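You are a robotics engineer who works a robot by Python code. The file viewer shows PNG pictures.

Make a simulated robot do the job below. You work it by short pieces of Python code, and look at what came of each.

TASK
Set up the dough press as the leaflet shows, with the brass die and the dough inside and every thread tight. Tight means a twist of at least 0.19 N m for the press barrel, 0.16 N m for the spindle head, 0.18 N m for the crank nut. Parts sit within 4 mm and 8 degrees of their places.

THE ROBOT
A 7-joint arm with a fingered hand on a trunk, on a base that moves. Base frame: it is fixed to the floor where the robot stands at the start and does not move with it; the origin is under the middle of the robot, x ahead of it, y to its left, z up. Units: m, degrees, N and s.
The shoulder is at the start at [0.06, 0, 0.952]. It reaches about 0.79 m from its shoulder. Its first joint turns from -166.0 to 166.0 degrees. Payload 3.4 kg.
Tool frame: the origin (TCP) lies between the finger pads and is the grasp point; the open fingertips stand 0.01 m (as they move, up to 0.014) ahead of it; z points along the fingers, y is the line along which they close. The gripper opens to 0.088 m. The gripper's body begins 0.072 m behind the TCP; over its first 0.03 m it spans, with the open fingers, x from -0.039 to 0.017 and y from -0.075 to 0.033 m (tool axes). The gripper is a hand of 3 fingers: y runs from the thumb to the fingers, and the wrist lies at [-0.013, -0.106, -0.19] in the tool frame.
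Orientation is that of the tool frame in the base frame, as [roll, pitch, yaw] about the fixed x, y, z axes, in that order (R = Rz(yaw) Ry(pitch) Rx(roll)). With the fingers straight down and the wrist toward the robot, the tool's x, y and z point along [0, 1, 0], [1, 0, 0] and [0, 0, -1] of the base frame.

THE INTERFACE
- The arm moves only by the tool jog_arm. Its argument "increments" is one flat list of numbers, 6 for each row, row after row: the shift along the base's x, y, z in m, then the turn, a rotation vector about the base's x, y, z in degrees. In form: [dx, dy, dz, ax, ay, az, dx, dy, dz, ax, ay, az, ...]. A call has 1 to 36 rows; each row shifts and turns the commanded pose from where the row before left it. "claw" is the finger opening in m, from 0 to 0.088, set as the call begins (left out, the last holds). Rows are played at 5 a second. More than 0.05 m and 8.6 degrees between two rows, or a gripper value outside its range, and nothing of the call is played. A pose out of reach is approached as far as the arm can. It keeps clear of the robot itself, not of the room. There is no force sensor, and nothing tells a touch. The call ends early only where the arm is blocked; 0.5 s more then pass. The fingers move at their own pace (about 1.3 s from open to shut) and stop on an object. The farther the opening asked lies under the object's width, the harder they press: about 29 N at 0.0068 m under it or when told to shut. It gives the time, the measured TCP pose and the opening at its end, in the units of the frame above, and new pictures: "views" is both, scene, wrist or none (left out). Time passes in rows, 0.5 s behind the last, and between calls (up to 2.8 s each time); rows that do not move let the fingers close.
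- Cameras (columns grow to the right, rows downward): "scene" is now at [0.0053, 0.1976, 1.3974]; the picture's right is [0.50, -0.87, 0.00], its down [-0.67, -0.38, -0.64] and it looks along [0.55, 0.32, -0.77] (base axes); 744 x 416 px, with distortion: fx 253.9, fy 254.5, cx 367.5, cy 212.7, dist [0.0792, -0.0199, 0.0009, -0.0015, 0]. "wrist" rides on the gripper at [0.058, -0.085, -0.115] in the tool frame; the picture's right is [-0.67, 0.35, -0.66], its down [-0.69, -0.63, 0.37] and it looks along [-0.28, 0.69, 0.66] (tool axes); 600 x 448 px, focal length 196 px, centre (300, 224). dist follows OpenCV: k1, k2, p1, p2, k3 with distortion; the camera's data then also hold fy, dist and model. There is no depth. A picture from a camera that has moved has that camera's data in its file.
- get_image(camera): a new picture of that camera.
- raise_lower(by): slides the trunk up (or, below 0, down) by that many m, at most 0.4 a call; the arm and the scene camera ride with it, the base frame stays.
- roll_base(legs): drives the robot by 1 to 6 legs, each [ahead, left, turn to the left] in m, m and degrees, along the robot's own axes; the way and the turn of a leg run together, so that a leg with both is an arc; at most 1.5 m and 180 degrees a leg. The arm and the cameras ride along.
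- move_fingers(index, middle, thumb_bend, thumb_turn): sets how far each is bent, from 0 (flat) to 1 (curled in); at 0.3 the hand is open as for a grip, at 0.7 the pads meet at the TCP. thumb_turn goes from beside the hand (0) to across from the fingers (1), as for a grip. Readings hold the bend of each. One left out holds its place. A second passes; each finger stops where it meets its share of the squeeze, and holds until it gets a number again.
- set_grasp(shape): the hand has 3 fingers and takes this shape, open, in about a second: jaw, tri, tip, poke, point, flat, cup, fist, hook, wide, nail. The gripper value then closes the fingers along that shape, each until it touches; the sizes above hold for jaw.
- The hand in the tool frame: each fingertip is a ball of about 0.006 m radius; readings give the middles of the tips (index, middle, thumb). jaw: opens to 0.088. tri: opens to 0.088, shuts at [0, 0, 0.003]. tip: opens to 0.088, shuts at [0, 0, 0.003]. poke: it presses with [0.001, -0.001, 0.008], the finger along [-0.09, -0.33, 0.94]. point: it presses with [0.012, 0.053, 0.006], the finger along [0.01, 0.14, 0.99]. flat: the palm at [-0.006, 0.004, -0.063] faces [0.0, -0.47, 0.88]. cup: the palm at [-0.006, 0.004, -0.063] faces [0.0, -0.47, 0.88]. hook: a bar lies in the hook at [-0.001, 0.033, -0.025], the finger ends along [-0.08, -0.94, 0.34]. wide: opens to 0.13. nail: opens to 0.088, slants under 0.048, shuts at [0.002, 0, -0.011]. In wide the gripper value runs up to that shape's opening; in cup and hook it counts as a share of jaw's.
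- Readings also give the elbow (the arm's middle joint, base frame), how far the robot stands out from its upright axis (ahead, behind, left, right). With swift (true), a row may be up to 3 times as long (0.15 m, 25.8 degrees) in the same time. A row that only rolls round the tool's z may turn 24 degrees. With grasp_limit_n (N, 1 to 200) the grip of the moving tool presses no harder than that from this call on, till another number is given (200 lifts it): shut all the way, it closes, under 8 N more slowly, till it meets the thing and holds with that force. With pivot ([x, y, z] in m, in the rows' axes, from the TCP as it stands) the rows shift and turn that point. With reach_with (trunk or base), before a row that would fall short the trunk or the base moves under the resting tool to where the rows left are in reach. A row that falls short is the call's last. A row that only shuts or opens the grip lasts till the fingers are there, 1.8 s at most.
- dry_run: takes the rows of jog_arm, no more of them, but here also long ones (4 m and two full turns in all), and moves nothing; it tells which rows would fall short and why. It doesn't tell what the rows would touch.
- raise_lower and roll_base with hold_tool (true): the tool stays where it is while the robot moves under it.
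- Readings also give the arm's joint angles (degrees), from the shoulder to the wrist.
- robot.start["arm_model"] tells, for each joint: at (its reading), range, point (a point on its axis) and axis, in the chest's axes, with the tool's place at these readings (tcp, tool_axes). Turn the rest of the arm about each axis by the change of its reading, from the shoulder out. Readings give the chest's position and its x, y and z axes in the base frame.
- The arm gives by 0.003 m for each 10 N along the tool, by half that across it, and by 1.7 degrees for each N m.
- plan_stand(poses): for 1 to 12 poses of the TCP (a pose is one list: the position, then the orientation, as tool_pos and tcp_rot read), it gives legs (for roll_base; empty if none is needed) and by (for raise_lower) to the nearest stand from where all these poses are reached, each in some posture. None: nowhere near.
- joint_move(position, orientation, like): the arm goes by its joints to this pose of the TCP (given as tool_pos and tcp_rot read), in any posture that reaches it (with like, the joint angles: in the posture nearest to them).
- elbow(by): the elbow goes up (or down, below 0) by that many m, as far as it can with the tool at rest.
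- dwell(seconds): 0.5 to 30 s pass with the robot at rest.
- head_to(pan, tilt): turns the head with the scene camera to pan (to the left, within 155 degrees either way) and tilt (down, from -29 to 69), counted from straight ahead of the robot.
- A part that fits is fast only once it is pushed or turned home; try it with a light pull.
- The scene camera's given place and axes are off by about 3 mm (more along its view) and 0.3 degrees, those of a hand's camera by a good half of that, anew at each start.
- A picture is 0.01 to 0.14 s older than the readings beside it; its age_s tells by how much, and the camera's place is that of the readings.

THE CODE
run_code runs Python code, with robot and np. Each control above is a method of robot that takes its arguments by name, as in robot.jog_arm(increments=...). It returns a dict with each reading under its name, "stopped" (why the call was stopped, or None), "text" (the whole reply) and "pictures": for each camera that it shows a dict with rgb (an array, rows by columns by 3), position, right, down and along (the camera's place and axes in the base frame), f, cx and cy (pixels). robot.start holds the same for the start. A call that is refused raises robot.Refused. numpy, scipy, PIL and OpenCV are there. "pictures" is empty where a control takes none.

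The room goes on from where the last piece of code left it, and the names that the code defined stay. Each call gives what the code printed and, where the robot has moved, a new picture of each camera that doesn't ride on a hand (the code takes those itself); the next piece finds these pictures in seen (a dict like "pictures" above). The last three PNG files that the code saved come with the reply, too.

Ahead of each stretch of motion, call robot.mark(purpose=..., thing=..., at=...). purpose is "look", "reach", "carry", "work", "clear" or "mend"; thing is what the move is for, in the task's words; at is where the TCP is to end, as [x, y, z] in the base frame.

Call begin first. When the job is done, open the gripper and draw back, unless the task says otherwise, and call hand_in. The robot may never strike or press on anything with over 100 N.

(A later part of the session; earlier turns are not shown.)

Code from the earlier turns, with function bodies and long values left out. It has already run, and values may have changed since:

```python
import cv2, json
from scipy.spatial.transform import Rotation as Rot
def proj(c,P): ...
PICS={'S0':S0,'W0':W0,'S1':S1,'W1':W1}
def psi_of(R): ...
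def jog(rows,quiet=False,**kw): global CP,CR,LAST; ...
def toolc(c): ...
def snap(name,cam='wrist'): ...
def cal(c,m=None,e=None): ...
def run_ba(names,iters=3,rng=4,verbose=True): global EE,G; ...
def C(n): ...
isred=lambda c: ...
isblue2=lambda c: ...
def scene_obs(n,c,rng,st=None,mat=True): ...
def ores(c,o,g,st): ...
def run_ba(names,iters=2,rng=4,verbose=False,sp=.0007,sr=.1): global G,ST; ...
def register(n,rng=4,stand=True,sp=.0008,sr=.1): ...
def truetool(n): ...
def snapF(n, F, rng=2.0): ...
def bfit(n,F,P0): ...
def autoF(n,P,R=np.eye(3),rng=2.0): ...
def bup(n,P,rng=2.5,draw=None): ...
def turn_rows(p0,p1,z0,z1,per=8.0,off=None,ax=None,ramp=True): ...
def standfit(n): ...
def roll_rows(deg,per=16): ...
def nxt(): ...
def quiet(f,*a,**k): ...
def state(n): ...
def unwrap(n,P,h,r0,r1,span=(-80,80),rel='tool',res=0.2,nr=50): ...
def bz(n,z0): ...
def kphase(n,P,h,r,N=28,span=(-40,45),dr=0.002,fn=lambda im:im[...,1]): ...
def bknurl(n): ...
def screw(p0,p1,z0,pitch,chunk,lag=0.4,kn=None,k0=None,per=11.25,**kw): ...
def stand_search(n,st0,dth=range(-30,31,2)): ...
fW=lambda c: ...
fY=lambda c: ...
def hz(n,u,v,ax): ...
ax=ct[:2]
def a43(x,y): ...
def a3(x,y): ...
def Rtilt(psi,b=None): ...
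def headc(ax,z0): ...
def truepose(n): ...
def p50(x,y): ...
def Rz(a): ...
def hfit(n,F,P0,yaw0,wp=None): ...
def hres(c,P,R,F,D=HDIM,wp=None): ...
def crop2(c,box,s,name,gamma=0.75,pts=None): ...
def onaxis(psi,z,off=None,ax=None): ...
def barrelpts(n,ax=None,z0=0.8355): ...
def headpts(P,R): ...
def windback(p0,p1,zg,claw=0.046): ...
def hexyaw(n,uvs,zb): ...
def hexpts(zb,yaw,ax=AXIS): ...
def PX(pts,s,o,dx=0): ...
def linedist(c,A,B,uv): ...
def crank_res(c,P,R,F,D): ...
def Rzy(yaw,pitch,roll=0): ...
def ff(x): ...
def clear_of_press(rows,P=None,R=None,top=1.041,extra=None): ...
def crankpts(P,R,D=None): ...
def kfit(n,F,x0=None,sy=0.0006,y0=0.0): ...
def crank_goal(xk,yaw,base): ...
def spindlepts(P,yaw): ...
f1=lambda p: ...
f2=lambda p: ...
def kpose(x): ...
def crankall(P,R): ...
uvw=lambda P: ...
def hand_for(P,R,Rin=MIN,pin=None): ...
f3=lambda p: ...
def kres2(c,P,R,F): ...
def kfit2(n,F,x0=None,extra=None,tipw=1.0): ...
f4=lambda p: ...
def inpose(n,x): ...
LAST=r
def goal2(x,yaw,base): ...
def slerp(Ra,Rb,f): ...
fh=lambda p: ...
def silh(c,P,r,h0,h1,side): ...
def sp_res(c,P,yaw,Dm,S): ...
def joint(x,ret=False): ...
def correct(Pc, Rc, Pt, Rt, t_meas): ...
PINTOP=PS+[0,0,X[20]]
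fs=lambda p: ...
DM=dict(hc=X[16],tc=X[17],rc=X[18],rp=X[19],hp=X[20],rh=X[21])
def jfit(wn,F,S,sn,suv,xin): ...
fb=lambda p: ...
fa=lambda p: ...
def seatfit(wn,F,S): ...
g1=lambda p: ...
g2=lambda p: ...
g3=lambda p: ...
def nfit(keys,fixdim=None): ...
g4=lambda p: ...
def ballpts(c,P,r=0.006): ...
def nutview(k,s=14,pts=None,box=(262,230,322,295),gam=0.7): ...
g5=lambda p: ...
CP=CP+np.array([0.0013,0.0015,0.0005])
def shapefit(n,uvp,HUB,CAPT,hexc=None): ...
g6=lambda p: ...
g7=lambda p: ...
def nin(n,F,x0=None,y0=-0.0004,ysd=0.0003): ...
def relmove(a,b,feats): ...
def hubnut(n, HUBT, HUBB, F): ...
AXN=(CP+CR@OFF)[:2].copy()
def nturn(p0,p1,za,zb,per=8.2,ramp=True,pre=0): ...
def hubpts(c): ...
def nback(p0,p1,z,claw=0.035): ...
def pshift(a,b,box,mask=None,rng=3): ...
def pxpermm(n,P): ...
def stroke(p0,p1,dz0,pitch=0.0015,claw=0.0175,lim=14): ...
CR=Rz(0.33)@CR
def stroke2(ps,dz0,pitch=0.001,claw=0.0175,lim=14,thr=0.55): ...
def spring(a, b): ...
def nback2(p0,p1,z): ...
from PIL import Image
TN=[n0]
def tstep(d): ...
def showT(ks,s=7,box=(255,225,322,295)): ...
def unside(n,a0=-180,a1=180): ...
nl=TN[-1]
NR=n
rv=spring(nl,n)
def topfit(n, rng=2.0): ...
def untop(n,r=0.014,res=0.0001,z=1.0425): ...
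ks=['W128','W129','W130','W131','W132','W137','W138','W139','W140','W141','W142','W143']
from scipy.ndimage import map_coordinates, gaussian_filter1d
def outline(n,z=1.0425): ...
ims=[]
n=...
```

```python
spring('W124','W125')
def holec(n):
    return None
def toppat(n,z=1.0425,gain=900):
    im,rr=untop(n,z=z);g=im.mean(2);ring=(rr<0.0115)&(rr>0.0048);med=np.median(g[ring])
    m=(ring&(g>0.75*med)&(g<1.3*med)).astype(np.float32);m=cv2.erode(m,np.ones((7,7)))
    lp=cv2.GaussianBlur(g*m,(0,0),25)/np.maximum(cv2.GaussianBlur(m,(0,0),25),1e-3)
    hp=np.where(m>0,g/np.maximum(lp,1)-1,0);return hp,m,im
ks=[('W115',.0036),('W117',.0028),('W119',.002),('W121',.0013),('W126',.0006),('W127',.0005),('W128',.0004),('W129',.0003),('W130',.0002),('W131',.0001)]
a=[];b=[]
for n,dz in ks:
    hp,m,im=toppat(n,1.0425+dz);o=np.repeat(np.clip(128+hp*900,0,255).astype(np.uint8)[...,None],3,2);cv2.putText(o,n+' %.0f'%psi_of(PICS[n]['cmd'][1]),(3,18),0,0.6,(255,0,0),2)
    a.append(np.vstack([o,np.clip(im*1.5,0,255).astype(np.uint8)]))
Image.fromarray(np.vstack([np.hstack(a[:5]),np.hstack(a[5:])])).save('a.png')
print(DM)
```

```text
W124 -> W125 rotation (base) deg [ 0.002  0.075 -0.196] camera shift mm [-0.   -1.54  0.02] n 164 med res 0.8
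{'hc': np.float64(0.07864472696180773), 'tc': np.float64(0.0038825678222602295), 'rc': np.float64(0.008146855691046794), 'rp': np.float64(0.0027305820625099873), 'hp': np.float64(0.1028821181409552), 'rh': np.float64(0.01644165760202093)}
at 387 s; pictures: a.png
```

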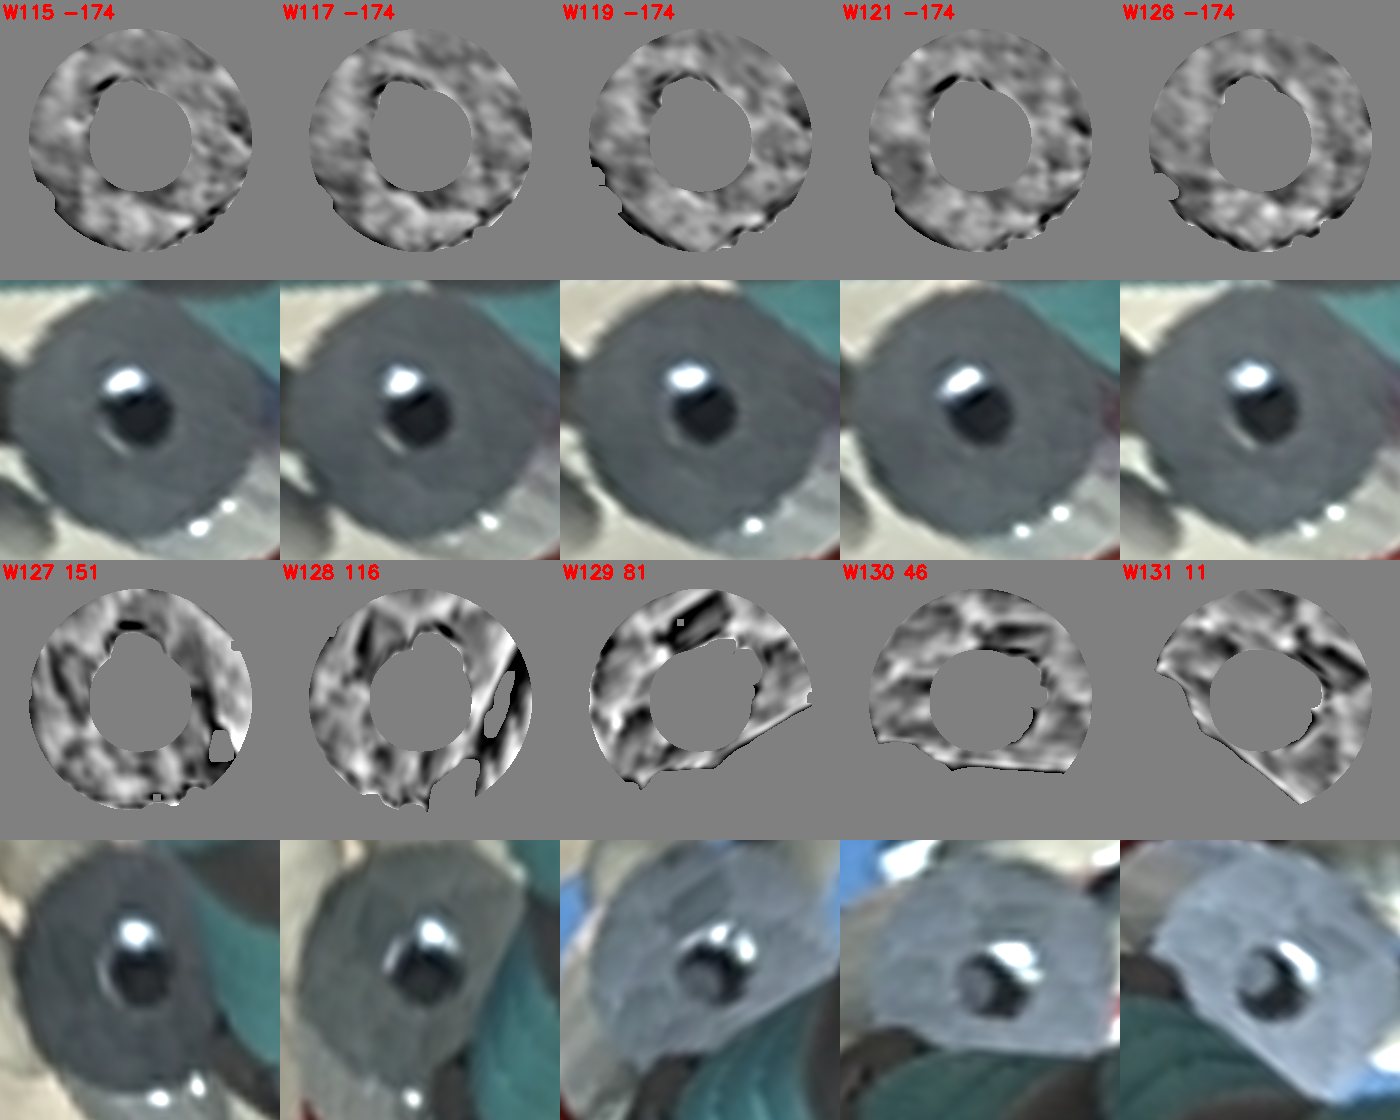

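```python
def prof(n,r,half=22,off=-8):
    c=C(n) if n in EE else cal(PICS[n]);cam=c['position'];ac=np.degrees(np.arctan2(cam[1]-PINTOP[1],cam[0]-PINTOP[0]))
    A=np.radians(ac+off+np.arange(-half,half+.1,1.0));Z=np.arange(1.008,1.052,0.00005);aa,zz=np.meshgrid(A,Z)
    X=np.stack([PINTOP[0]+r*np.cos(aa),PINTOP[1]+r*np.sin(aa),zz],-1).reshape(-1,3);uv=proj(c,X)
    I=np.stack([map_coordinates(PICS[n]['rgb'][...,k].astype(float),[uv[:,1],uv[:,0]],order=3).reshape(aa.shape) for k in range(3)],-1)
    return Z,I
ks=['W115','W117','W119','W121','W122','W123','W124','W125','W126','W127','W128','W129','W130','W131','W132','W136','W137','W138','W139','W140','W141','W142','W143']
ims=[]
for n in ks:
    Z,I=prof(n,0.0122);im=np.clip((np.clip(I,0,255)/255)**0.7*255,0,255).astype(np.uint8)[::-1];im=cv2.resize(im,(64,880));cv2.putText(im,n[1:],(3,18),0,0.6,(0,255,0),2);ims.append(im)
o=np.hstack(ims)
for z in (1.0161,1.0295,1.0325,1.0425): o[int((1.052-z)/0.00005),::6]=(0,255,0)
Image.fromarray(o).save('a.png')
```

```text
at 387 s; pictures: a.png
```

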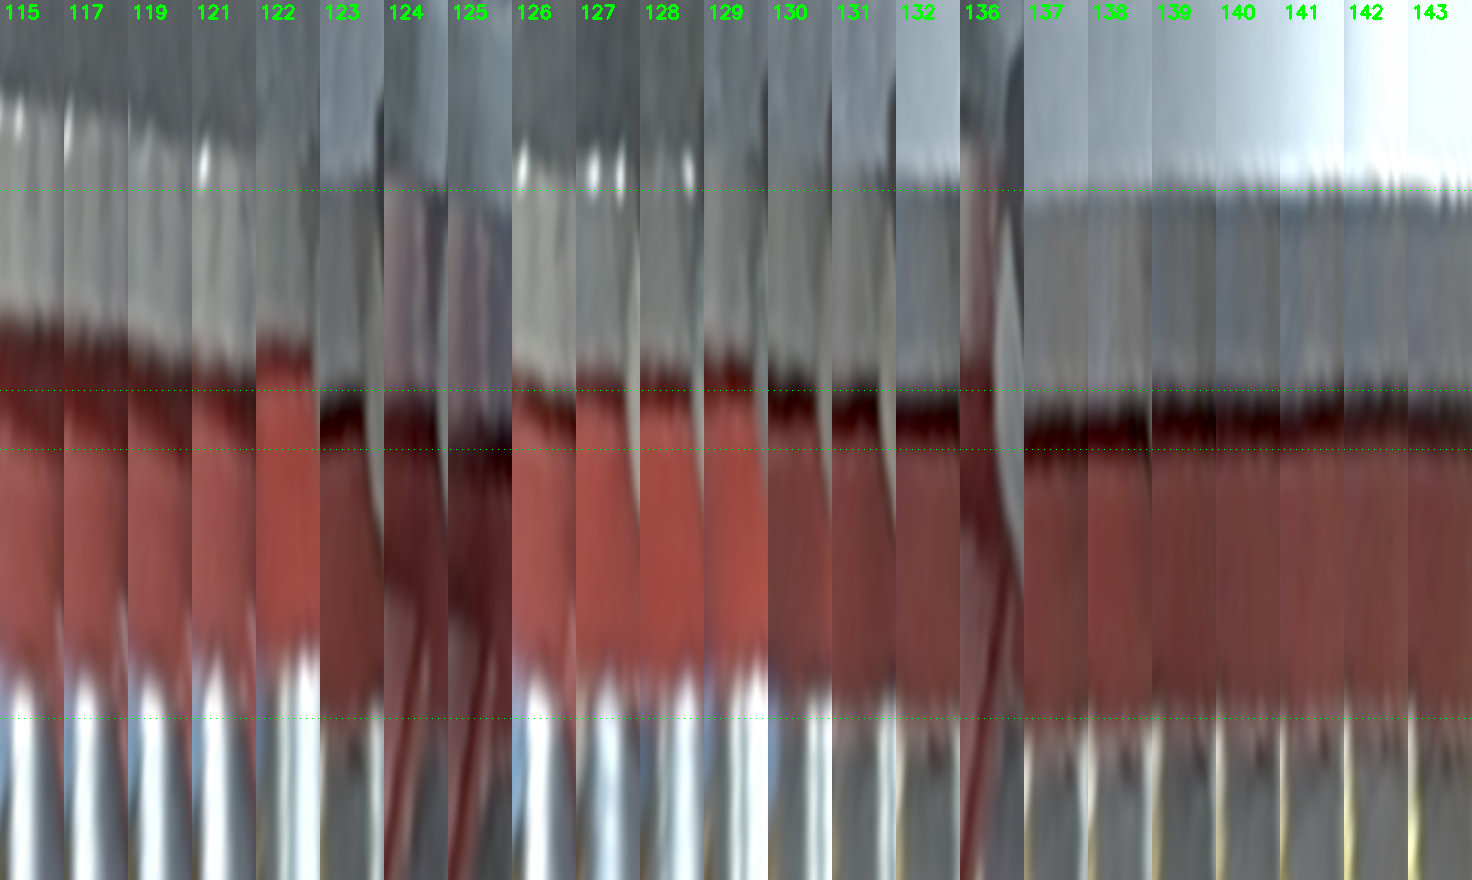

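```python
import matplotlib;matplotlib.use('Agg');import matplotlib.pyplot as plt
def gapm(n,half=18,off=-10,plot=None):
    Z,I=prof(n,0.0122,half,off);Z=Z*1e3-1000
    # align columns on the nut's lower edge (G channel)
    def cross(p,lo,hi,z0,z1,rising=True):
        m=(Z>z0)&(Z<z1);q=p[m];z=Z[m];mid=(lo+hi)/2;i=np.where((q[:-1]-mid)*(q[1:]-mid)<=0)[0]
        return np.nan if len(i)==0 else z[i[0 if not rising else -1]]
    P=I.mean(1);zd=Z[(Z>28)&(Z<36)][P[(Z>28)&(Z<36),1].argmin()]
    gray=P[(Z>zd+4)&(Z<zd+7)].mean(0);red=P[(Z>zd-8)&(Z<zd-4)].mean(0)
    zn=cross(P[:,1],10,gray[1],zd,zd+4)
    # equivalent width of the dark band in R and G
    m=(Z>zd-4)&(Z<zd+4);out=[]
    for k in (0,1):
        ref=np.where(Z>zd+0.0,gray[k],red[k]);out.append(((1-P[m,k]/ref[m])*0.05).sum())
    # unmix: gray share and lit red share
    Aq=np.stack([gray,red],1);W=np.linalg.lstsq(Aq,P[m].T,rcond=None)[0];dark=((1-W.sum(0))*0.05).sum();zg=zd+4-(W[0]*0.05).sum();zr=zd-4+(W[1]*0.05).sum()
    print(n,'psi %4.0f'%psi_of(PICS[n]['cmd'][1]),'gray edge %.2f %.2f red edge %.2f'%(zn,zg,zr),'dark width %.2f'%dark,'gray-red %.2f'%(zn-zr),gray.round(0),red.round(0))
    if plot is not None: plot.plot(Z-zn,P[:,0]/red[0],label=n)
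fig,ax=plt.subplots(2,1,figsize=(14,10))
for n in ['W115','W117','W119','W121','W126','W127','W128','W129']: gapm(n,plot=ax[0])
for n in ['W113','W123','W130','W131','W132','W137','W138','W139','W140','W141','W142','W143']:
    try: gapm(n,plot=ax[1])
    except Exception as e: print(n,e)
for a in ax: a.set_xlim(-8,4);a.set_ylim(0,1.4);a.legend();a.grid()
plt.savefig('a.png');plt.close()
```

```text
Traceback (most recent call last):
  File "code195", line 1, in <module>
    import matplotlib;matplotlib.use('Agg');import matplotlib.pyplot as plt
    ^^^^^^^^^^^^^^^^^
ModuleNotFoundError: No module named 'matplotlib'
at 387 s; pictures: none, as the robot has not moved
```

```python
def gapm(n,half=18,off=-10):
    Z,I=prof(n,0.0122,half,off);Z=Z*1e3-1000
    def cross(p,lo,hi,z0,z1):
        m=(Z>z0)&(Z<z1);q=p[m];z=Z[m];mid=(lo+hi)/2;i=np.where((q[:-1]-mid)*(q[1:]-mid)<=0)[0]
        return np.nan if len(i)==0 else z[i[-1]]
    P=I.mean(1);mm=(Z>28)&(Z<36);zd=Z[mm][P[mm,1].argmin()]
    gray=P[(Z>zd+4)&(Z<zd+7)].mean(0);red=P[(Z>zd-8)&(Z<zd-4)].mean(0)
    zn=cross(P[:,1],10,gray[1],zd,zd+4)
    m=(Z>zd-4)&(Z<zd+4)
    Aq=np.stack([gray,red],1);W=np.linalg.lstsq(Aq,P[m].T,rcond=None)[0];dark=((1-W.sum(0))*0.05).sum();zg=zd+4-(W[0]*0.05).sum();zr=zd-4+(W[1]*0.05).sum()
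    Y=P@[.299,.587,.114];yr=red@[.299,.587,.114];yg=gray@[.299,.587,.114];ymin=Y[m].min()
    zy=cross(Y,ymin,yr,zd-4,Z[m][Y[m].argmin()]);zy2=cross(Y,ymin,yg,Z[m][Y[m].argmin()],zd+4)
    print(n,'psi %4.0f'%psi_of(PICS[n]['cmd'][1]),'gray edge %.2f %.2f red edge %.2f'%(zn,zg,zr),'dark width %.2f'%dark,'gray-red %.2f'%(zn-zr),'luma width %.2f min %.0f'%(zy2-zy,ymin),gray.round(0),red.round(0))
for n in ['W115','W117','W119','W121','W126','W127','W128','W129']: gapm(n)
print()
for n in ['W113','W123','W130','W131','W132','W137','W138','W139','W140','W141','W142','W143']:
    try: gapm(n)
    except Exception as e: print(n,e)
```

```text
W115 psi -174 gray edge 36.05 36.42 red edge 33.45 dark width 2.92 gray-red 2.60 luma width nan min 24 [109. 114. 111.] [109.  45.  41.]
W117 psi -174 gray edge 35.40 35.76 red edge 32.64 dark width 3.07 gray-red 2.76 luma width 5.35 min 23 [100. 101. 100.] [112.  45.  41.]
W119 psi -174 gray edge 34.35 34.73 red edge 32.03 dark width 2.65 gray-red 2.32 luma width 4.45 min 21 [103. 108. 107.] [114.  47.  43.]
W121 psi -174 gray edge 33.75 34.08 red edge 32.30 dark width 1.73 gray-red 1.45 luma width 3.20 min 27 [107. 111. 109.] [118.  48.  45.]
W126 psi -174 gray edge 32.80 32.85 red edge 31.59 dark width 1.21 gray-red 1.21 luma width 2.40 min 33 [116. 119. 113.] [129.  50.  46.]
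W127 psi  151 gray edge 33.15 32.80 red edge 32.02 dark width 0.74 gray-red 1.13 luma width 1.95 min 40 [85. 91. 89.] [126.  44.  39.]
W128 psi  116 gray edge 33.40 33.02 red edge 31.95 dark width 1.02 gray-red 1.45 luma width 2.15 min 30 [81. 85. 83.] [131.  44.  38.]
W129 psi   81 gray edge 34.10 33.87 red edge 32.47 dark width 1.36 gray-red 1.63 luma width 2.40 min 28 [82. 87. 86.] [125.  43.  38.]

W113 psi   -5 gray edge 34.35 34.43 red edge 31.11 dark width 3.27 gray-red 3.24 luma width 4.25 min 7 [79. 81. 80.] [79. 31. 28.]
W123 psi   -5 gray edge 32.40 31.79 red edge 30.22 dark width 1.52 gray-red 2.18 luma width 2.60 min 19 [70. 72. 72.] [73. 29. 26.]
W130 psi   46 gray edge 33.30 33.18 red edge 31.52 dark width 1.61 gray-red 1.78 luma width 2.65 min 17 [81. 85. 83.] [83. 34. 31.]
W131 psi   11 gray edge 32.80 32.56 red edge 30.85 dark width 1.67 gray-red 1.95 luma width 2.75 min 19 [83. 84. 82.] [78. 31. 29.]
W132 psi  -24 gray edge 32.55 32.65 red edge 30.66 dark width 1.94 gray-red 1.89 luma width 2.70 min 5 [76. 81. 84.] [83. 35. 33.]
W137 psi  -18 gray edge 31.75 31.96 red edge 29.83 dark width 2.08 gray-red 1.92 luma width 2.95 min 6 [82. 83. 84.] [76. 31. 28.]
W138 psi  -18 gray edge 31.95 32.03 red edge 29.89 dark width 2.09 gray-red 2.06 luma width 2.75 min 5 [86. 88. 90.] [84. 32. 29.]
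W139 psi  -26 gray edge 32.45 32.56 red edge 30.52 dark width 1.99 gray-red 1.93 luma width 2.80 min 5 [67. 70. 73.] [74. 30. 28.]
W140 psi  -33 gray edge 32.45 32.56 red edge 30.50 dark width 2.01 gray-red 1.95 luma width 2.80 min 7 [69. 74. 80.] [78. 34. 31.]
W141 psi  -39 gray edge 32.35 32.41 red edge 30.52 dark width 1.85 gray-red 1.83 luma width 2.70 min 10 [77. 82. 88.] [87. 38. 35.]
W142 psi  -46 gray edge 32.55 32.44 red edge 30.60 dark width 1.79 gray-red 1.95 luma width 2.70 min 14 [76. 82. 89.] [81. 38. 34.]
W143 psi  -46 gray edge 32.20 32.05 red edge 30.13 dark width 1.87 gray-red 2.07 luma width 2.70 min 15 [80. 84. 88.] [77. 34. 31.]
at 387 s; pictures: none, as the robot has not moved
```

```python
for k in sorted([k for k in PICS if k.startswith('W') and k[1:].isdigit() and int(k[1:])<106],key=lambda k:int(k[1:])):
    c=PICS[k]
    if 'cmd' not in c: continue
    Pc,Rc=toolc(c);Rr=truepose(k)[1];CPk,CRk=c['cmd']
    if np.hypot(CPk[0]-0.33,CPk[1]-0.738)>0.02: continue
    print(k,'z %.4f psi %.0f'%(CPk[2],psi_of(CRk)),[round(float(np.degrees(Rot.from_matrix(X@CRk.T).as_rotvec()[2])),2) for X in (Rc,Rr)],int(k in EE),'x',(c['tips'][:,0]*1e3).round(1),'y',(c['tips'][:,1]*1e3).round(0))
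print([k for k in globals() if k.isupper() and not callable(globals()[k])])
```

```text
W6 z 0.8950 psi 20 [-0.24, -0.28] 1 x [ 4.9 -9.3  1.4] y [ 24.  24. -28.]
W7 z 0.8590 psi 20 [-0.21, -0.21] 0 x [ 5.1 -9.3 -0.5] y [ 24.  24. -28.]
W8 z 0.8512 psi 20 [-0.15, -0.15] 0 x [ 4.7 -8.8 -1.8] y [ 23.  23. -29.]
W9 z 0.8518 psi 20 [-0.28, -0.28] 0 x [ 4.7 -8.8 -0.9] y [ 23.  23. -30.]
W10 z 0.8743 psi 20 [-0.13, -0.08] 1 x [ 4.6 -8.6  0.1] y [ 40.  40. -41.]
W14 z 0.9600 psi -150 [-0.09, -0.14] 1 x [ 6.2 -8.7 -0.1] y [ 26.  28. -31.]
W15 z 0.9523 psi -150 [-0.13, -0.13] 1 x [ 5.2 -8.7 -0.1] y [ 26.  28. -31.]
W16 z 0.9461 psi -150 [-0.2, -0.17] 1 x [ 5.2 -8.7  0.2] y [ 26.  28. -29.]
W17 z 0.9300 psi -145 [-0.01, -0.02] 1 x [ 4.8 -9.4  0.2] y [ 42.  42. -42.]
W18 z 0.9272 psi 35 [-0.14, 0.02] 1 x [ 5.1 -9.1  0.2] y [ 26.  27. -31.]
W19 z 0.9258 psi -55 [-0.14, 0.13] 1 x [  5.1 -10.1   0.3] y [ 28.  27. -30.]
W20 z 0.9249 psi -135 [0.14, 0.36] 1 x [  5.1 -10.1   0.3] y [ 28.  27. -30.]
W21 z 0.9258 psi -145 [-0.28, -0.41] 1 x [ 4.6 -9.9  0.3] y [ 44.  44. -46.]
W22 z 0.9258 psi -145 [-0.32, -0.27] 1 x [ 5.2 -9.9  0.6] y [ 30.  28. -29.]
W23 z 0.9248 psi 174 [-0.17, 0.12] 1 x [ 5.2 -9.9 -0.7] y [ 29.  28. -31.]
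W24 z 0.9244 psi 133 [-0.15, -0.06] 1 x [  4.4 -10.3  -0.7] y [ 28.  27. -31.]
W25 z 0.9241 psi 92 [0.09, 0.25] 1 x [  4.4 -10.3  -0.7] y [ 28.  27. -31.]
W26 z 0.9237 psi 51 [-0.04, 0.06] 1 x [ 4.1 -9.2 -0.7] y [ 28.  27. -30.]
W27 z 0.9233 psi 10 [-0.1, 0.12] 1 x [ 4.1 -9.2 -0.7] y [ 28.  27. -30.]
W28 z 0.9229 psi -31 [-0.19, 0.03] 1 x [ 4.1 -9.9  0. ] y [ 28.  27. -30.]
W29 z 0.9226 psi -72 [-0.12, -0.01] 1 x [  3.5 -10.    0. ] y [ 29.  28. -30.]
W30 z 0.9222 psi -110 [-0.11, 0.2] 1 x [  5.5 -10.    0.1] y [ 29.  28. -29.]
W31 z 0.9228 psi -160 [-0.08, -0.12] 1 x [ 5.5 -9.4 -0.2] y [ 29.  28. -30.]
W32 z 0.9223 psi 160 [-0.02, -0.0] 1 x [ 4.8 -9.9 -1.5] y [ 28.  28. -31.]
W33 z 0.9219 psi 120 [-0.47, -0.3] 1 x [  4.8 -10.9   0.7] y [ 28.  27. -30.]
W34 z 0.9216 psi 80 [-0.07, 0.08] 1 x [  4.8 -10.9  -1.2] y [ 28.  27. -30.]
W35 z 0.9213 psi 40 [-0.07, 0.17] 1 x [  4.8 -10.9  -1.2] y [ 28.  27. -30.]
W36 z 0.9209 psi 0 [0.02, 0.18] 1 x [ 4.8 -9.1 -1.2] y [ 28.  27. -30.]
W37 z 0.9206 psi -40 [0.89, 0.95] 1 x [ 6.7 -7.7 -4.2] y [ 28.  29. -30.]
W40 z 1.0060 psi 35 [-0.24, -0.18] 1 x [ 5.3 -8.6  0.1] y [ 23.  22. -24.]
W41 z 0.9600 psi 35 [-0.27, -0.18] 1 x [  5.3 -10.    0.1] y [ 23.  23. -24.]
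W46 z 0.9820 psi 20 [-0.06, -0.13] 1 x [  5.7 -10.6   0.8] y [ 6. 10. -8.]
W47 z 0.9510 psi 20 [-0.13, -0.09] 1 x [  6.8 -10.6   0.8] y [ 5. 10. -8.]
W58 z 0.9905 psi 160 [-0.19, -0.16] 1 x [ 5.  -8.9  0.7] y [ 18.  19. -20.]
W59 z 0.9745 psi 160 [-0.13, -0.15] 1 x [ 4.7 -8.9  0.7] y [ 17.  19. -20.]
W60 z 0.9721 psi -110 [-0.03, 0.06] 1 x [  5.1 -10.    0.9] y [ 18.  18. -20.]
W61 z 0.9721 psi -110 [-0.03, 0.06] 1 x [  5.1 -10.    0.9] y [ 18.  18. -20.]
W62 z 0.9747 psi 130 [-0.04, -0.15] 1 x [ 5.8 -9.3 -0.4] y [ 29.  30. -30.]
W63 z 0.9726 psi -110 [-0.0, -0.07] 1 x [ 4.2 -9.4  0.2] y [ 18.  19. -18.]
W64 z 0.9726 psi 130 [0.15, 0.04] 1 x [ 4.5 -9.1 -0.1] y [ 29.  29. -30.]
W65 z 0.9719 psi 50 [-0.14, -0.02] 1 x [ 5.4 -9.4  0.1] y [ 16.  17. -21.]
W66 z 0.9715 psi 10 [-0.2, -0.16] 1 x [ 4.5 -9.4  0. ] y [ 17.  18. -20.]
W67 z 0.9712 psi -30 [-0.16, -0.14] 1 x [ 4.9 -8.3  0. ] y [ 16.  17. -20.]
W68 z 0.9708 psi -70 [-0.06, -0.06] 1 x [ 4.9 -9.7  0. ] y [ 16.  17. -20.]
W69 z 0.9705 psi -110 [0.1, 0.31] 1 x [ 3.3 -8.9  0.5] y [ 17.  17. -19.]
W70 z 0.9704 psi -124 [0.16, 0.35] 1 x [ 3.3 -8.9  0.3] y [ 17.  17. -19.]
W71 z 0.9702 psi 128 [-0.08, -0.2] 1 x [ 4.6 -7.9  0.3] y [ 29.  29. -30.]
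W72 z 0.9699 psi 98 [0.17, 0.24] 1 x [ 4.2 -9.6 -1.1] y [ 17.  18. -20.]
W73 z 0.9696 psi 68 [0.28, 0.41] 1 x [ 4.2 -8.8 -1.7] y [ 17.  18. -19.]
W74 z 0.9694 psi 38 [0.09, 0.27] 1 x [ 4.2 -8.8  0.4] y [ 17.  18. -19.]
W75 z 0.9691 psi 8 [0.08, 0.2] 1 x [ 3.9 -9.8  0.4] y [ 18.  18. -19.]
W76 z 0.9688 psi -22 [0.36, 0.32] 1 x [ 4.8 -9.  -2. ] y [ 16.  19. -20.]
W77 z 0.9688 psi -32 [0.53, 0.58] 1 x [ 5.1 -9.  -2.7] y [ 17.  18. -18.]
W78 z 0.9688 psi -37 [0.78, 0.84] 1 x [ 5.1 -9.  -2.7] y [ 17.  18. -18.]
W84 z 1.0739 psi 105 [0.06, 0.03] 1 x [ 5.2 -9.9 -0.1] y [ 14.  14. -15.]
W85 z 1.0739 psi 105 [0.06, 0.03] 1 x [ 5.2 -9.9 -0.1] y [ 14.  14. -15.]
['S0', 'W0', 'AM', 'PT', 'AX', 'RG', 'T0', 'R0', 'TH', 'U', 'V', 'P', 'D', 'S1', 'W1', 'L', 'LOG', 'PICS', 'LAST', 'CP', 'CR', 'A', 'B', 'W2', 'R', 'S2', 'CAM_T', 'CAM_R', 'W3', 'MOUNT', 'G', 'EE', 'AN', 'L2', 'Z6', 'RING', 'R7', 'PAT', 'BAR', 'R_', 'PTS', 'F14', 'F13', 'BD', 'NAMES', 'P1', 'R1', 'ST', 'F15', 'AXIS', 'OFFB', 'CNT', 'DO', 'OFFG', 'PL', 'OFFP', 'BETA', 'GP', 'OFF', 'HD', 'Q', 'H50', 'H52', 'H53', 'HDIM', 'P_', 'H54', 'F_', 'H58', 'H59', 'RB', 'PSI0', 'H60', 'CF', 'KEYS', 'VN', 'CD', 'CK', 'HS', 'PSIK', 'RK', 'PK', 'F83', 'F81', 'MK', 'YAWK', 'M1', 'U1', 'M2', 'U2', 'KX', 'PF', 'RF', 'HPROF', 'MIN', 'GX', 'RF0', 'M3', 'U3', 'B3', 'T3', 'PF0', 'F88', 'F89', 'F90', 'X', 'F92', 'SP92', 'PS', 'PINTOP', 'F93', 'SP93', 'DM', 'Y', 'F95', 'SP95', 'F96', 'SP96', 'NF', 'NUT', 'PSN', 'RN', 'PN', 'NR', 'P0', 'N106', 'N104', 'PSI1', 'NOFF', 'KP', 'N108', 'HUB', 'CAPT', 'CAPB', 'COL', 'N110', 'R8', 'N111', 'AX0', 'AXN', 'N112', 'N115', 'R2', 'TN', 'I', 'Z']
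at 387 s; pictures: none, as the robot has not moved
```

```python
OFF=np.array([0.0,-0.0003,0.0])
zb=1.039
p0=psi_of(CR)
P,R=onaxis(186,zb,OFF,AXN);robot.mark(purpose="work",thing="crank nut",at=[float(x) for x in P])
rows=np.vstack([roll_rows(186-p0)]);d=P-CP
rows[0,:3]+=np.r_[AXN,zb]-CP;rows[-1,:3]+=P-np.r_[AXN,zb]
print(rows.round(4))
t=robot.dry_run(increments=[float(x) for x in rows.ravel()])['text'];print(t[:200])
if t.startswith('every row'):
    jog(rows)
    n=nxt();snap(n);state(n);N186=n
    t,Rt_=truepose(n);print('pin in tool',(Rt_.T@(PINTOP-t)*1e3).round(2))
    for k in ['W117','W119','W121','W126',n]: gapm(k)
    Image.fromarray(np.vstack([np.hstack([nutview(k,s=14,box=(256,236,306,286)) for k in kk]) for kk in (['W119','W121'],['W126',n])])).save('a.png')
```

```text
[[ 0.0003  0.0003  0.0018  0.      0.      7.7333]
 [ 0.      0.      0.      0.      0.     15.4667]
 [ 0.      0.      0.      0.      0.     15.4667]
 [ 0.      0.      0.      0.      0.     15.4667]
 [ 0.      0.      0.      0.      0.     15.4667]
 [ 0.      0.      0.      0.      0.     15.4667]
 [ 0.      0.      0.      0.      0.     15.4667]
 [ 0.      0.      0.      0.      0.     15.4667]
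 [ 0.      0.      0.      0.      0.     15.4667]
 [ 0.      0.      0.      0.      0.     15.4667]
 [ 0.      0.      0.      0.      0.     15.4667]
 [ 0.      0.      0.      0.      0.     15.4667]
 [ 0.      0.      0.      0.      0.     15.4667]
 [ 0.      0.      0.      0.      0.     15.4667]
 [ 0.      0.      0.      0.      0.     15.4667]
 [-0.0003 -0.      0.      0.      0.      7.7333]]
every row is in reach
fingertips at the last pose, as now bent (base frame): [[0.304, 0.729, 1.037], [0.302, 0.745, 1.038], [0.357, 0.741, 1.039]]
t 390.7 pos [0.3295 0.7371 1.0409] psi -173.9 rot [179.9, -0.1, -83.9] w 0.0398 stop None 
   err mm [-0.5 -1.   1.9] rot err [-0.11  0.09  0.1 ] q [-4.3, 52.1, 31.9, 50.6, 2.2, 108.6, -131.6] 
   tips [[0.0063, 0.0263, 0.0041], [-0.0097, 0.026, 0.0027], [-0.0001, -0.0275, 0.0014]] bend [0.52, 0.52, 0.51, 1.0]
W144 rest pose [0.3313 0.7374 1.0403] psi -173.91 err mm [ 1.3 -0.8  1.3] rot err [-0.1   0.15  0.09]
W144 psi -174 yaw lag [ 0.1   0.09 -0.02] dz mm 1.9 1.3 stand turn 0.05 shift [-0.1 -1.2] w 0.0398 tips x [0.0063, -0.0097, -0.0001] None
pin in tool [-0.25  1.2   0.05]
W117 psi -174 gray edge 35.40 35.76 red edge 32.64 dark width 3.07 gray-red 2.76 luma width 5.35 min 23 [100. 101. 100.] [112.  45.  41.]
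W119 psi -174 gray edge 34.35 34.73 red edge 32.03 dark width 2.65 gray-red 2.32 luma width 4.45 min 21 [103. 108. 107.] [114.  47.  43.]
W121 psi -174 gray edge 33.75 34.08 red edge 32.30 dark width 1.73 gray-red 1.45 luma width 3.20 min 27 [107. 111. 109.] [118.  48.  45.]
W126 psi -174 gray edge 32.80 32.85 red edge 31.59 dark width 1.21 gray-red 1.21 luma width 2.40 min 33 [116. 119. 113.] [129.  50.  46.]
W144 psi -174 gray edge 32.45 32.61 red edge 31.76 dark width 0.81 gray-red 0.69 luma width 2.50 min 41 [95. 99. 97.] [109.  41.  37.]
at 391 s; pictures: scene, a.png
```

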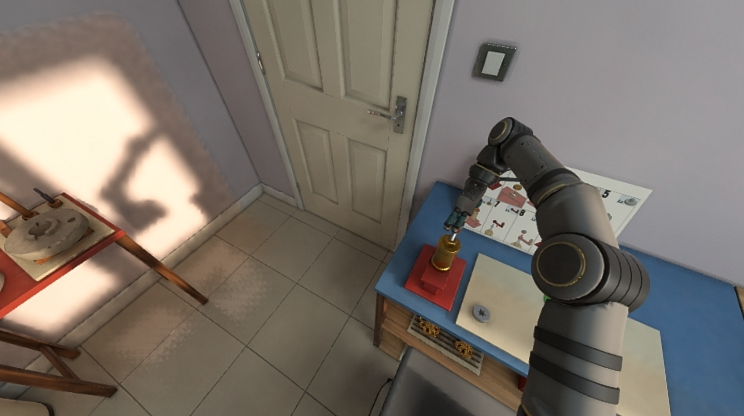

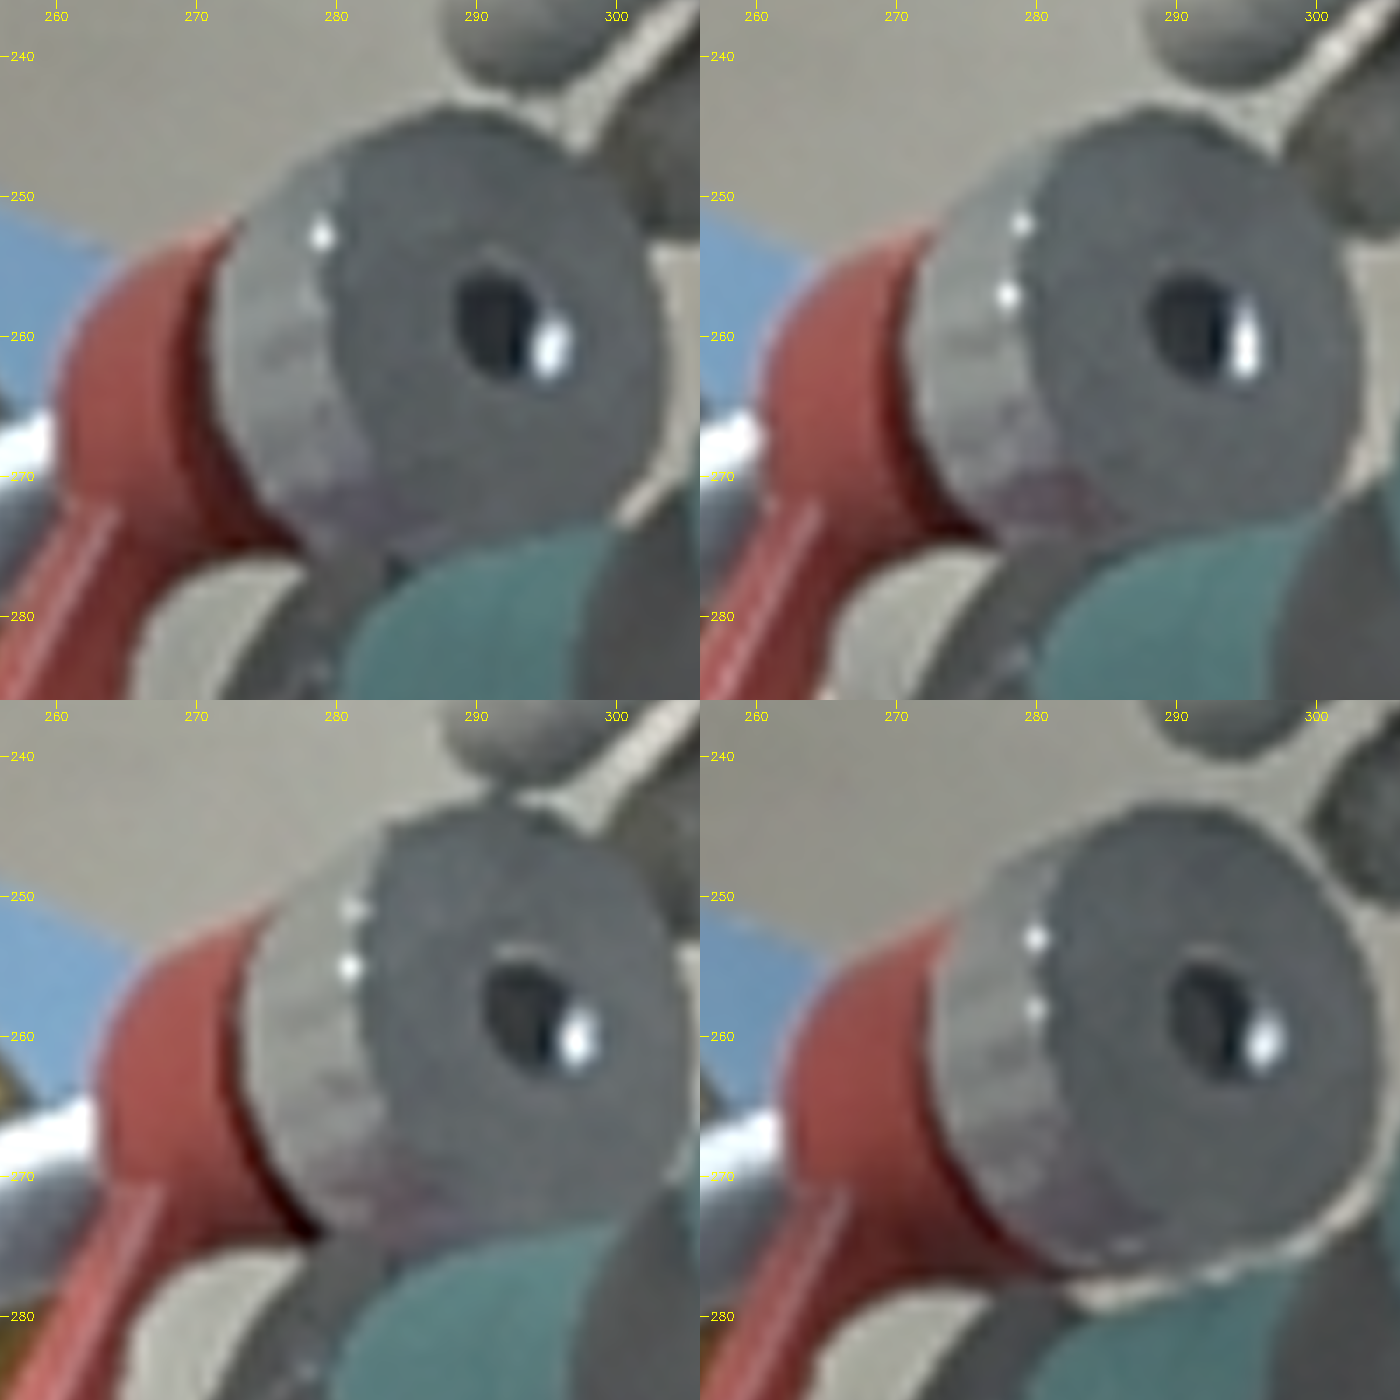

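```python
zb=CP[2]-0.0007
robot.mark(purpose="work",thing="crank nut",at=[float(x) for x in onaxis(170,zb,OFF,AXN)[0]])
jog(np.vstack([[0,0,-0.0007,0,0,0],np.zeros((2,6))]),claw=0.016,grasp_limit_n=20,quiet=True)
n0=nxt();snap(n0);state(n0);print(LAST['fingertips'],LAST['bend'])
t,Rt_=truepose(n0);print('pin in tool',(Rt_.T@(PINTOP-t)*1e3).round(2))
TN=[n0]
tstep(7);tstep(7)
showT([N186]+TN,s=8,box=(258,228,318,292))
def unside2(n,a0=250,a1=400):
    c=C(n);A=np.radians(np.arange(a0,a1,0.2));Z=np.arange(1.0455,1.029,-0.0001)
    aa,zz=np.meshgrid(A,Z);X=np.stack([PINTOP[0]+0.0126*np.cos(aa),PINTOP[1]+0.0126*np.sin(aa),zz],-1).reshape(-1,3)
    uv=proj(c,X).reshape(*aa.shape,2).astype(np.float32);im=cv2.remap(PICS[n]['rgb'],uv[...,0],uv[...,1],cv2.INTER_CUBIC)
    g=cv2.cvtColor(im,cv2.COLOR_RGB2GRAY).astype(float);g=cv2.GaussianBlur(g,(0,0),sigmaX=1,sigmaY=8)
    hp=g-cv2.GaussianBlur(g,(0,0),sigmaX=50,sigmaY=0.1);o=np.hstack([im,np.repeat(np.clip(128+hp*14,0,255).astype(np.uint8)[...,None],3,2)])
    for a in range(0,750,50): o[:6,a]=(255,0,0);o[:6,a+750]=(255,0,0)
    cv2.putText(o,n,(5,30),0,0.7,(255,0,0),2);return o
Image.fromarray(np.vstack([unside2(k) for k in [N186]+TN])).save('b.png')
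```

```text
W145 rest pose [0.332  0.7383 1.0401] psi -173.99 err mm [2.  0.1 1.8] rot err [-0.06  0.09  0.01]
W145 psi -174 yaw lag [ 0.1   0.01 -0.01] dz mm 2.2 1.8 stand turn -0.13 shift [-0.2  0.6] w 0.0202 tips x [0.0063, -0.0087, 0.0003] None
[[0.0063, 0.0149, 0.0028], [-0.0087, 0.0145, 0.0023], [0.0003, -0.0159, 0.0017]] [0.62, 0.63, 0.6, 1.0]
pin in tool [-0.52  1.62 -1.11]
W146 rest pose [0.3313 0.7359 1.0406] psi 179.10 err mm [ 1.3 -2.2  2.3] rot err [ 0.01 -0.29  0.1 ]
W146 psi 179 yaw lag [0.2  0.1  0.19] dz mm 1.7 2.3 stand turn -0.20 shift [ 0.2 -0.8] w 0.0198 tips x [0.0063, -0.0087, -0.0016] None
[[0.0063, 0.0149, 0.0028], [-0.0087, 0.0152, 0.0028], [-0.0016, -0.0163, 0.002]] [0.62, 0.62, 0.6, 1.0]
pin in tool [-1.89  1.06 -0.47]
W147 rest pose [0.3314 0.7381 1.0392] psi 172.40 err mm [ 1.4 -0.1  0.9] rot err [-0.19 -0.17  0.4 ]
W147 psi 172 yaw lag [0.4  0.4  0.23] dz mm 2.2 0.9 stand turn 0.00 shift [-1.6 -0.1] w 0.0192 tips x [0.0053, -0.0087, -0.0016] None
[[0.0053, 0.0148, 0.0033], [-0.0087, 0.0152, 0.0028], [-0.0016, -0.0163, 0.002]] [0.61, 0.62, 0.6, 1.0]
pin in tool [ 0.23  1.35 -1.95]
at 394 s; pictures: scene, a.png, b.png
```

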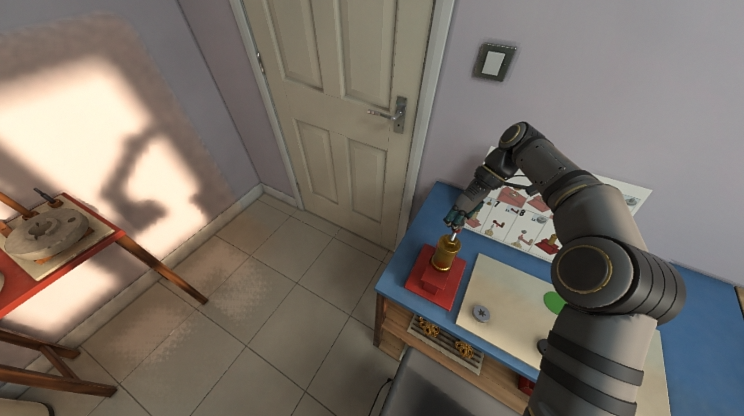

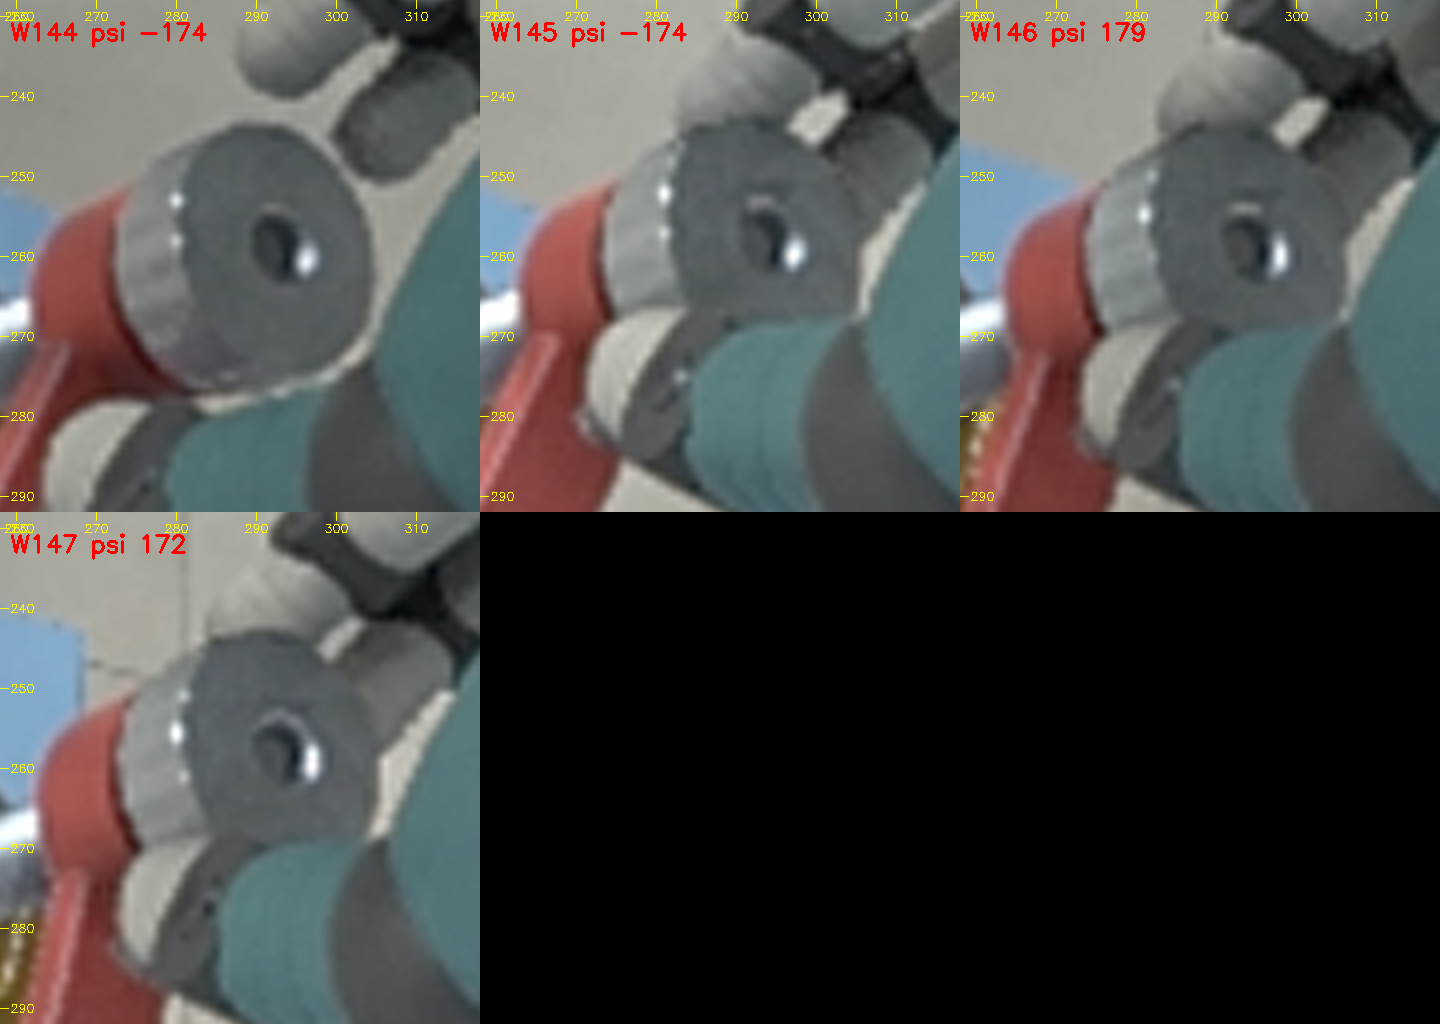

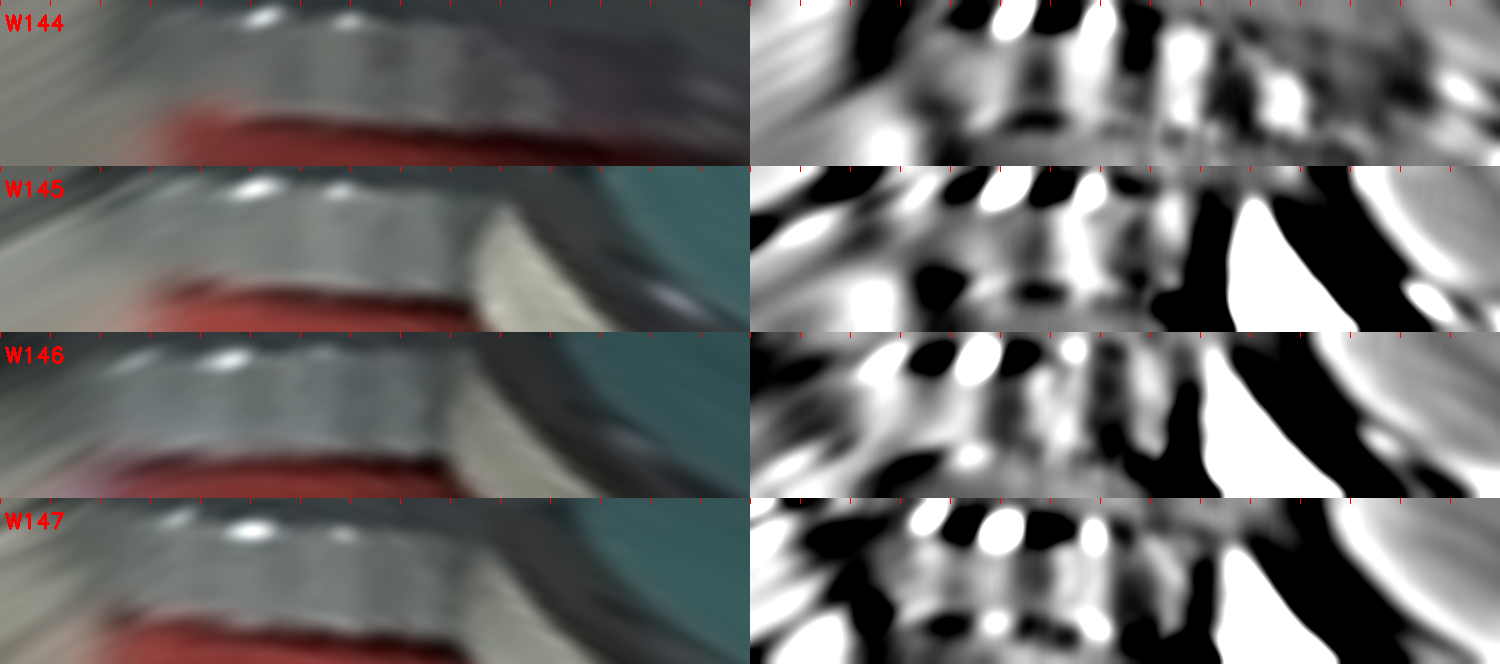

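```python
n=nxt();snap(n);NREST=n
boxes={'thumb tip':(270,266,284,287),'thumb mid':(284,268,300,290),'index':(283,231,301,243),'middle':(301,241,315,252),'hole':(287,251,301,265),'palm':(305,262,325,290)}
for k in ['W146','W147',n]:
    print(k,{b:pshift('W145',k,boxes[b],rng=4)[0].round(2).tolist() for b in boxes})
print()
for a,k in [('W138','W139'),('W138','W140'),('W138','W141'),('W131','W132'),('W130','W131'),('W129','W130')]:
    print(a,k,{b:pshift(a,k,boxes[b],rng=4)[0].round(2).tolist() for b in boxes})
spring('W147',n)
print(LAST['time'])
c=cal(PICS[n]);t,Rt_=toolc(PICS[n])
for nm,p in zip(['index','middle','thumb'],PICS[n]['tips']):
    u0=proj(c,(t+Rt_@p)[None])[0];print(nm,u0.round(1),[((proj(c,(t+Rt_@(p+0.001*e))[None])[0]-u0)).round(2).tolist() for e in np.eye(3)])
Image.fromarray(np.hstack([nutview(k,s=5,box=(255,185,365,330)) for k in ['W145','W147',n]])).save('a.png')
```

```text
W148 rest pose [0.3314 0.7381 1.0392] psi 172.40 err mm [ 1.4 -0.1  0.9] rot err [-0.19 -0.17  0.4 ]
W146 {'thumb tip': [1.56, 1.66], 'thumb mid': [1.28, 1.06], 'index': [0.66, 0.38], 'middle': [-0.03, -0.22], 'hole': [0.69, 0.5], 'palm': [0.75, 0.06]}
W147 {'thumb tip': [1.25, 2.0], 'thumb mid': [1.09, 1.12], 'index': [1.44, 0.97], 'middle': [-0.38, 0.19], 'hole': [-0.34, -0.25], 'palm': [0.09, 0.69]}
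W148 {'thumb tip': [1.25, 2.0], 'thumb mid': [1.09, 1.12], 'index': [1.44, 0.97], 'middle': [-0.38, 0.19], 'hole': [-0.34, -0.25], 'palm': [0.12, 0.66]}

W138 W139 {'thumb tip': [1.12, 2.06], 'thumb mid': [0.38, 2.47], 'index': [-0.31, -0.03], 'middle': [-0.28, -0.31], 'hole': [-0.44, -0.41], 'palm': [0.34, 1.12]}
W138 W140 {'thumb tip': [1.34, 1.81], 'thumb mid': [0.62, 2.47], 'index': [0.06, -0.25], 'middle': [-0.19, -0.16], 'hole': [-0.44, -0.97], 'palm': [0.44, 0.72]}
W138 W141 {'thumb tip': [1.88, 2.47], 'thumb mid': [1.0, 2.06], 'index': [-0.25, -0.41], 'middle': [-0.03, 0.16], 'hole': [-0.81, -1.41], 'palm': [0.56, 0.59]}
W131 W132 {'thumb tip': [1.94, 2.25], 'thumb mid': [1.34, 1.62], 'index': [0.75, 0.75], 'middle': [0.62, -0.25], 'hole': [-0.31, -0.47], 'palm': [0.94, 1.16]}
W130 W131 {'thumb tip': [0.16, 0.09], 'thumb mid': [-0.53, 4.25], 'index': [0.97, 0.56], 'middle': [0.09, 0.25], 'hole': [-0.34, -0.16], 'palm': [-0.41, 0.53]}
W129 W130 {'thumb tip': [0.09, -0.28], 'thumb mid': [0.16, 0.06], 'index': [-4.25, -4.25], 'middle': [-0.09, 0.03], 'hole': [-0.09, -0.41], 'palm': [0.81, 2.19]}
W147 -> W148 rotation (base) deg [-0.    -0.001 -0.001] camera shift mm [-0.02  0.02  0.01] n 119 med res 0.12
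394.3
index [289.7 242.8] [[-0.82, -0.78], [0.45, -0.82], [-0.73, 0.36]]
middle [301.3 253. ] [[-0.78, -0.75], [0.4, -0.84], [-0.76, 0.31]]
thumb [281.  277.7] [[-0.95, -0.82], [0.56, -1.1], [-0.8, 0.26]]
at 394 s; pictures: a.png
```

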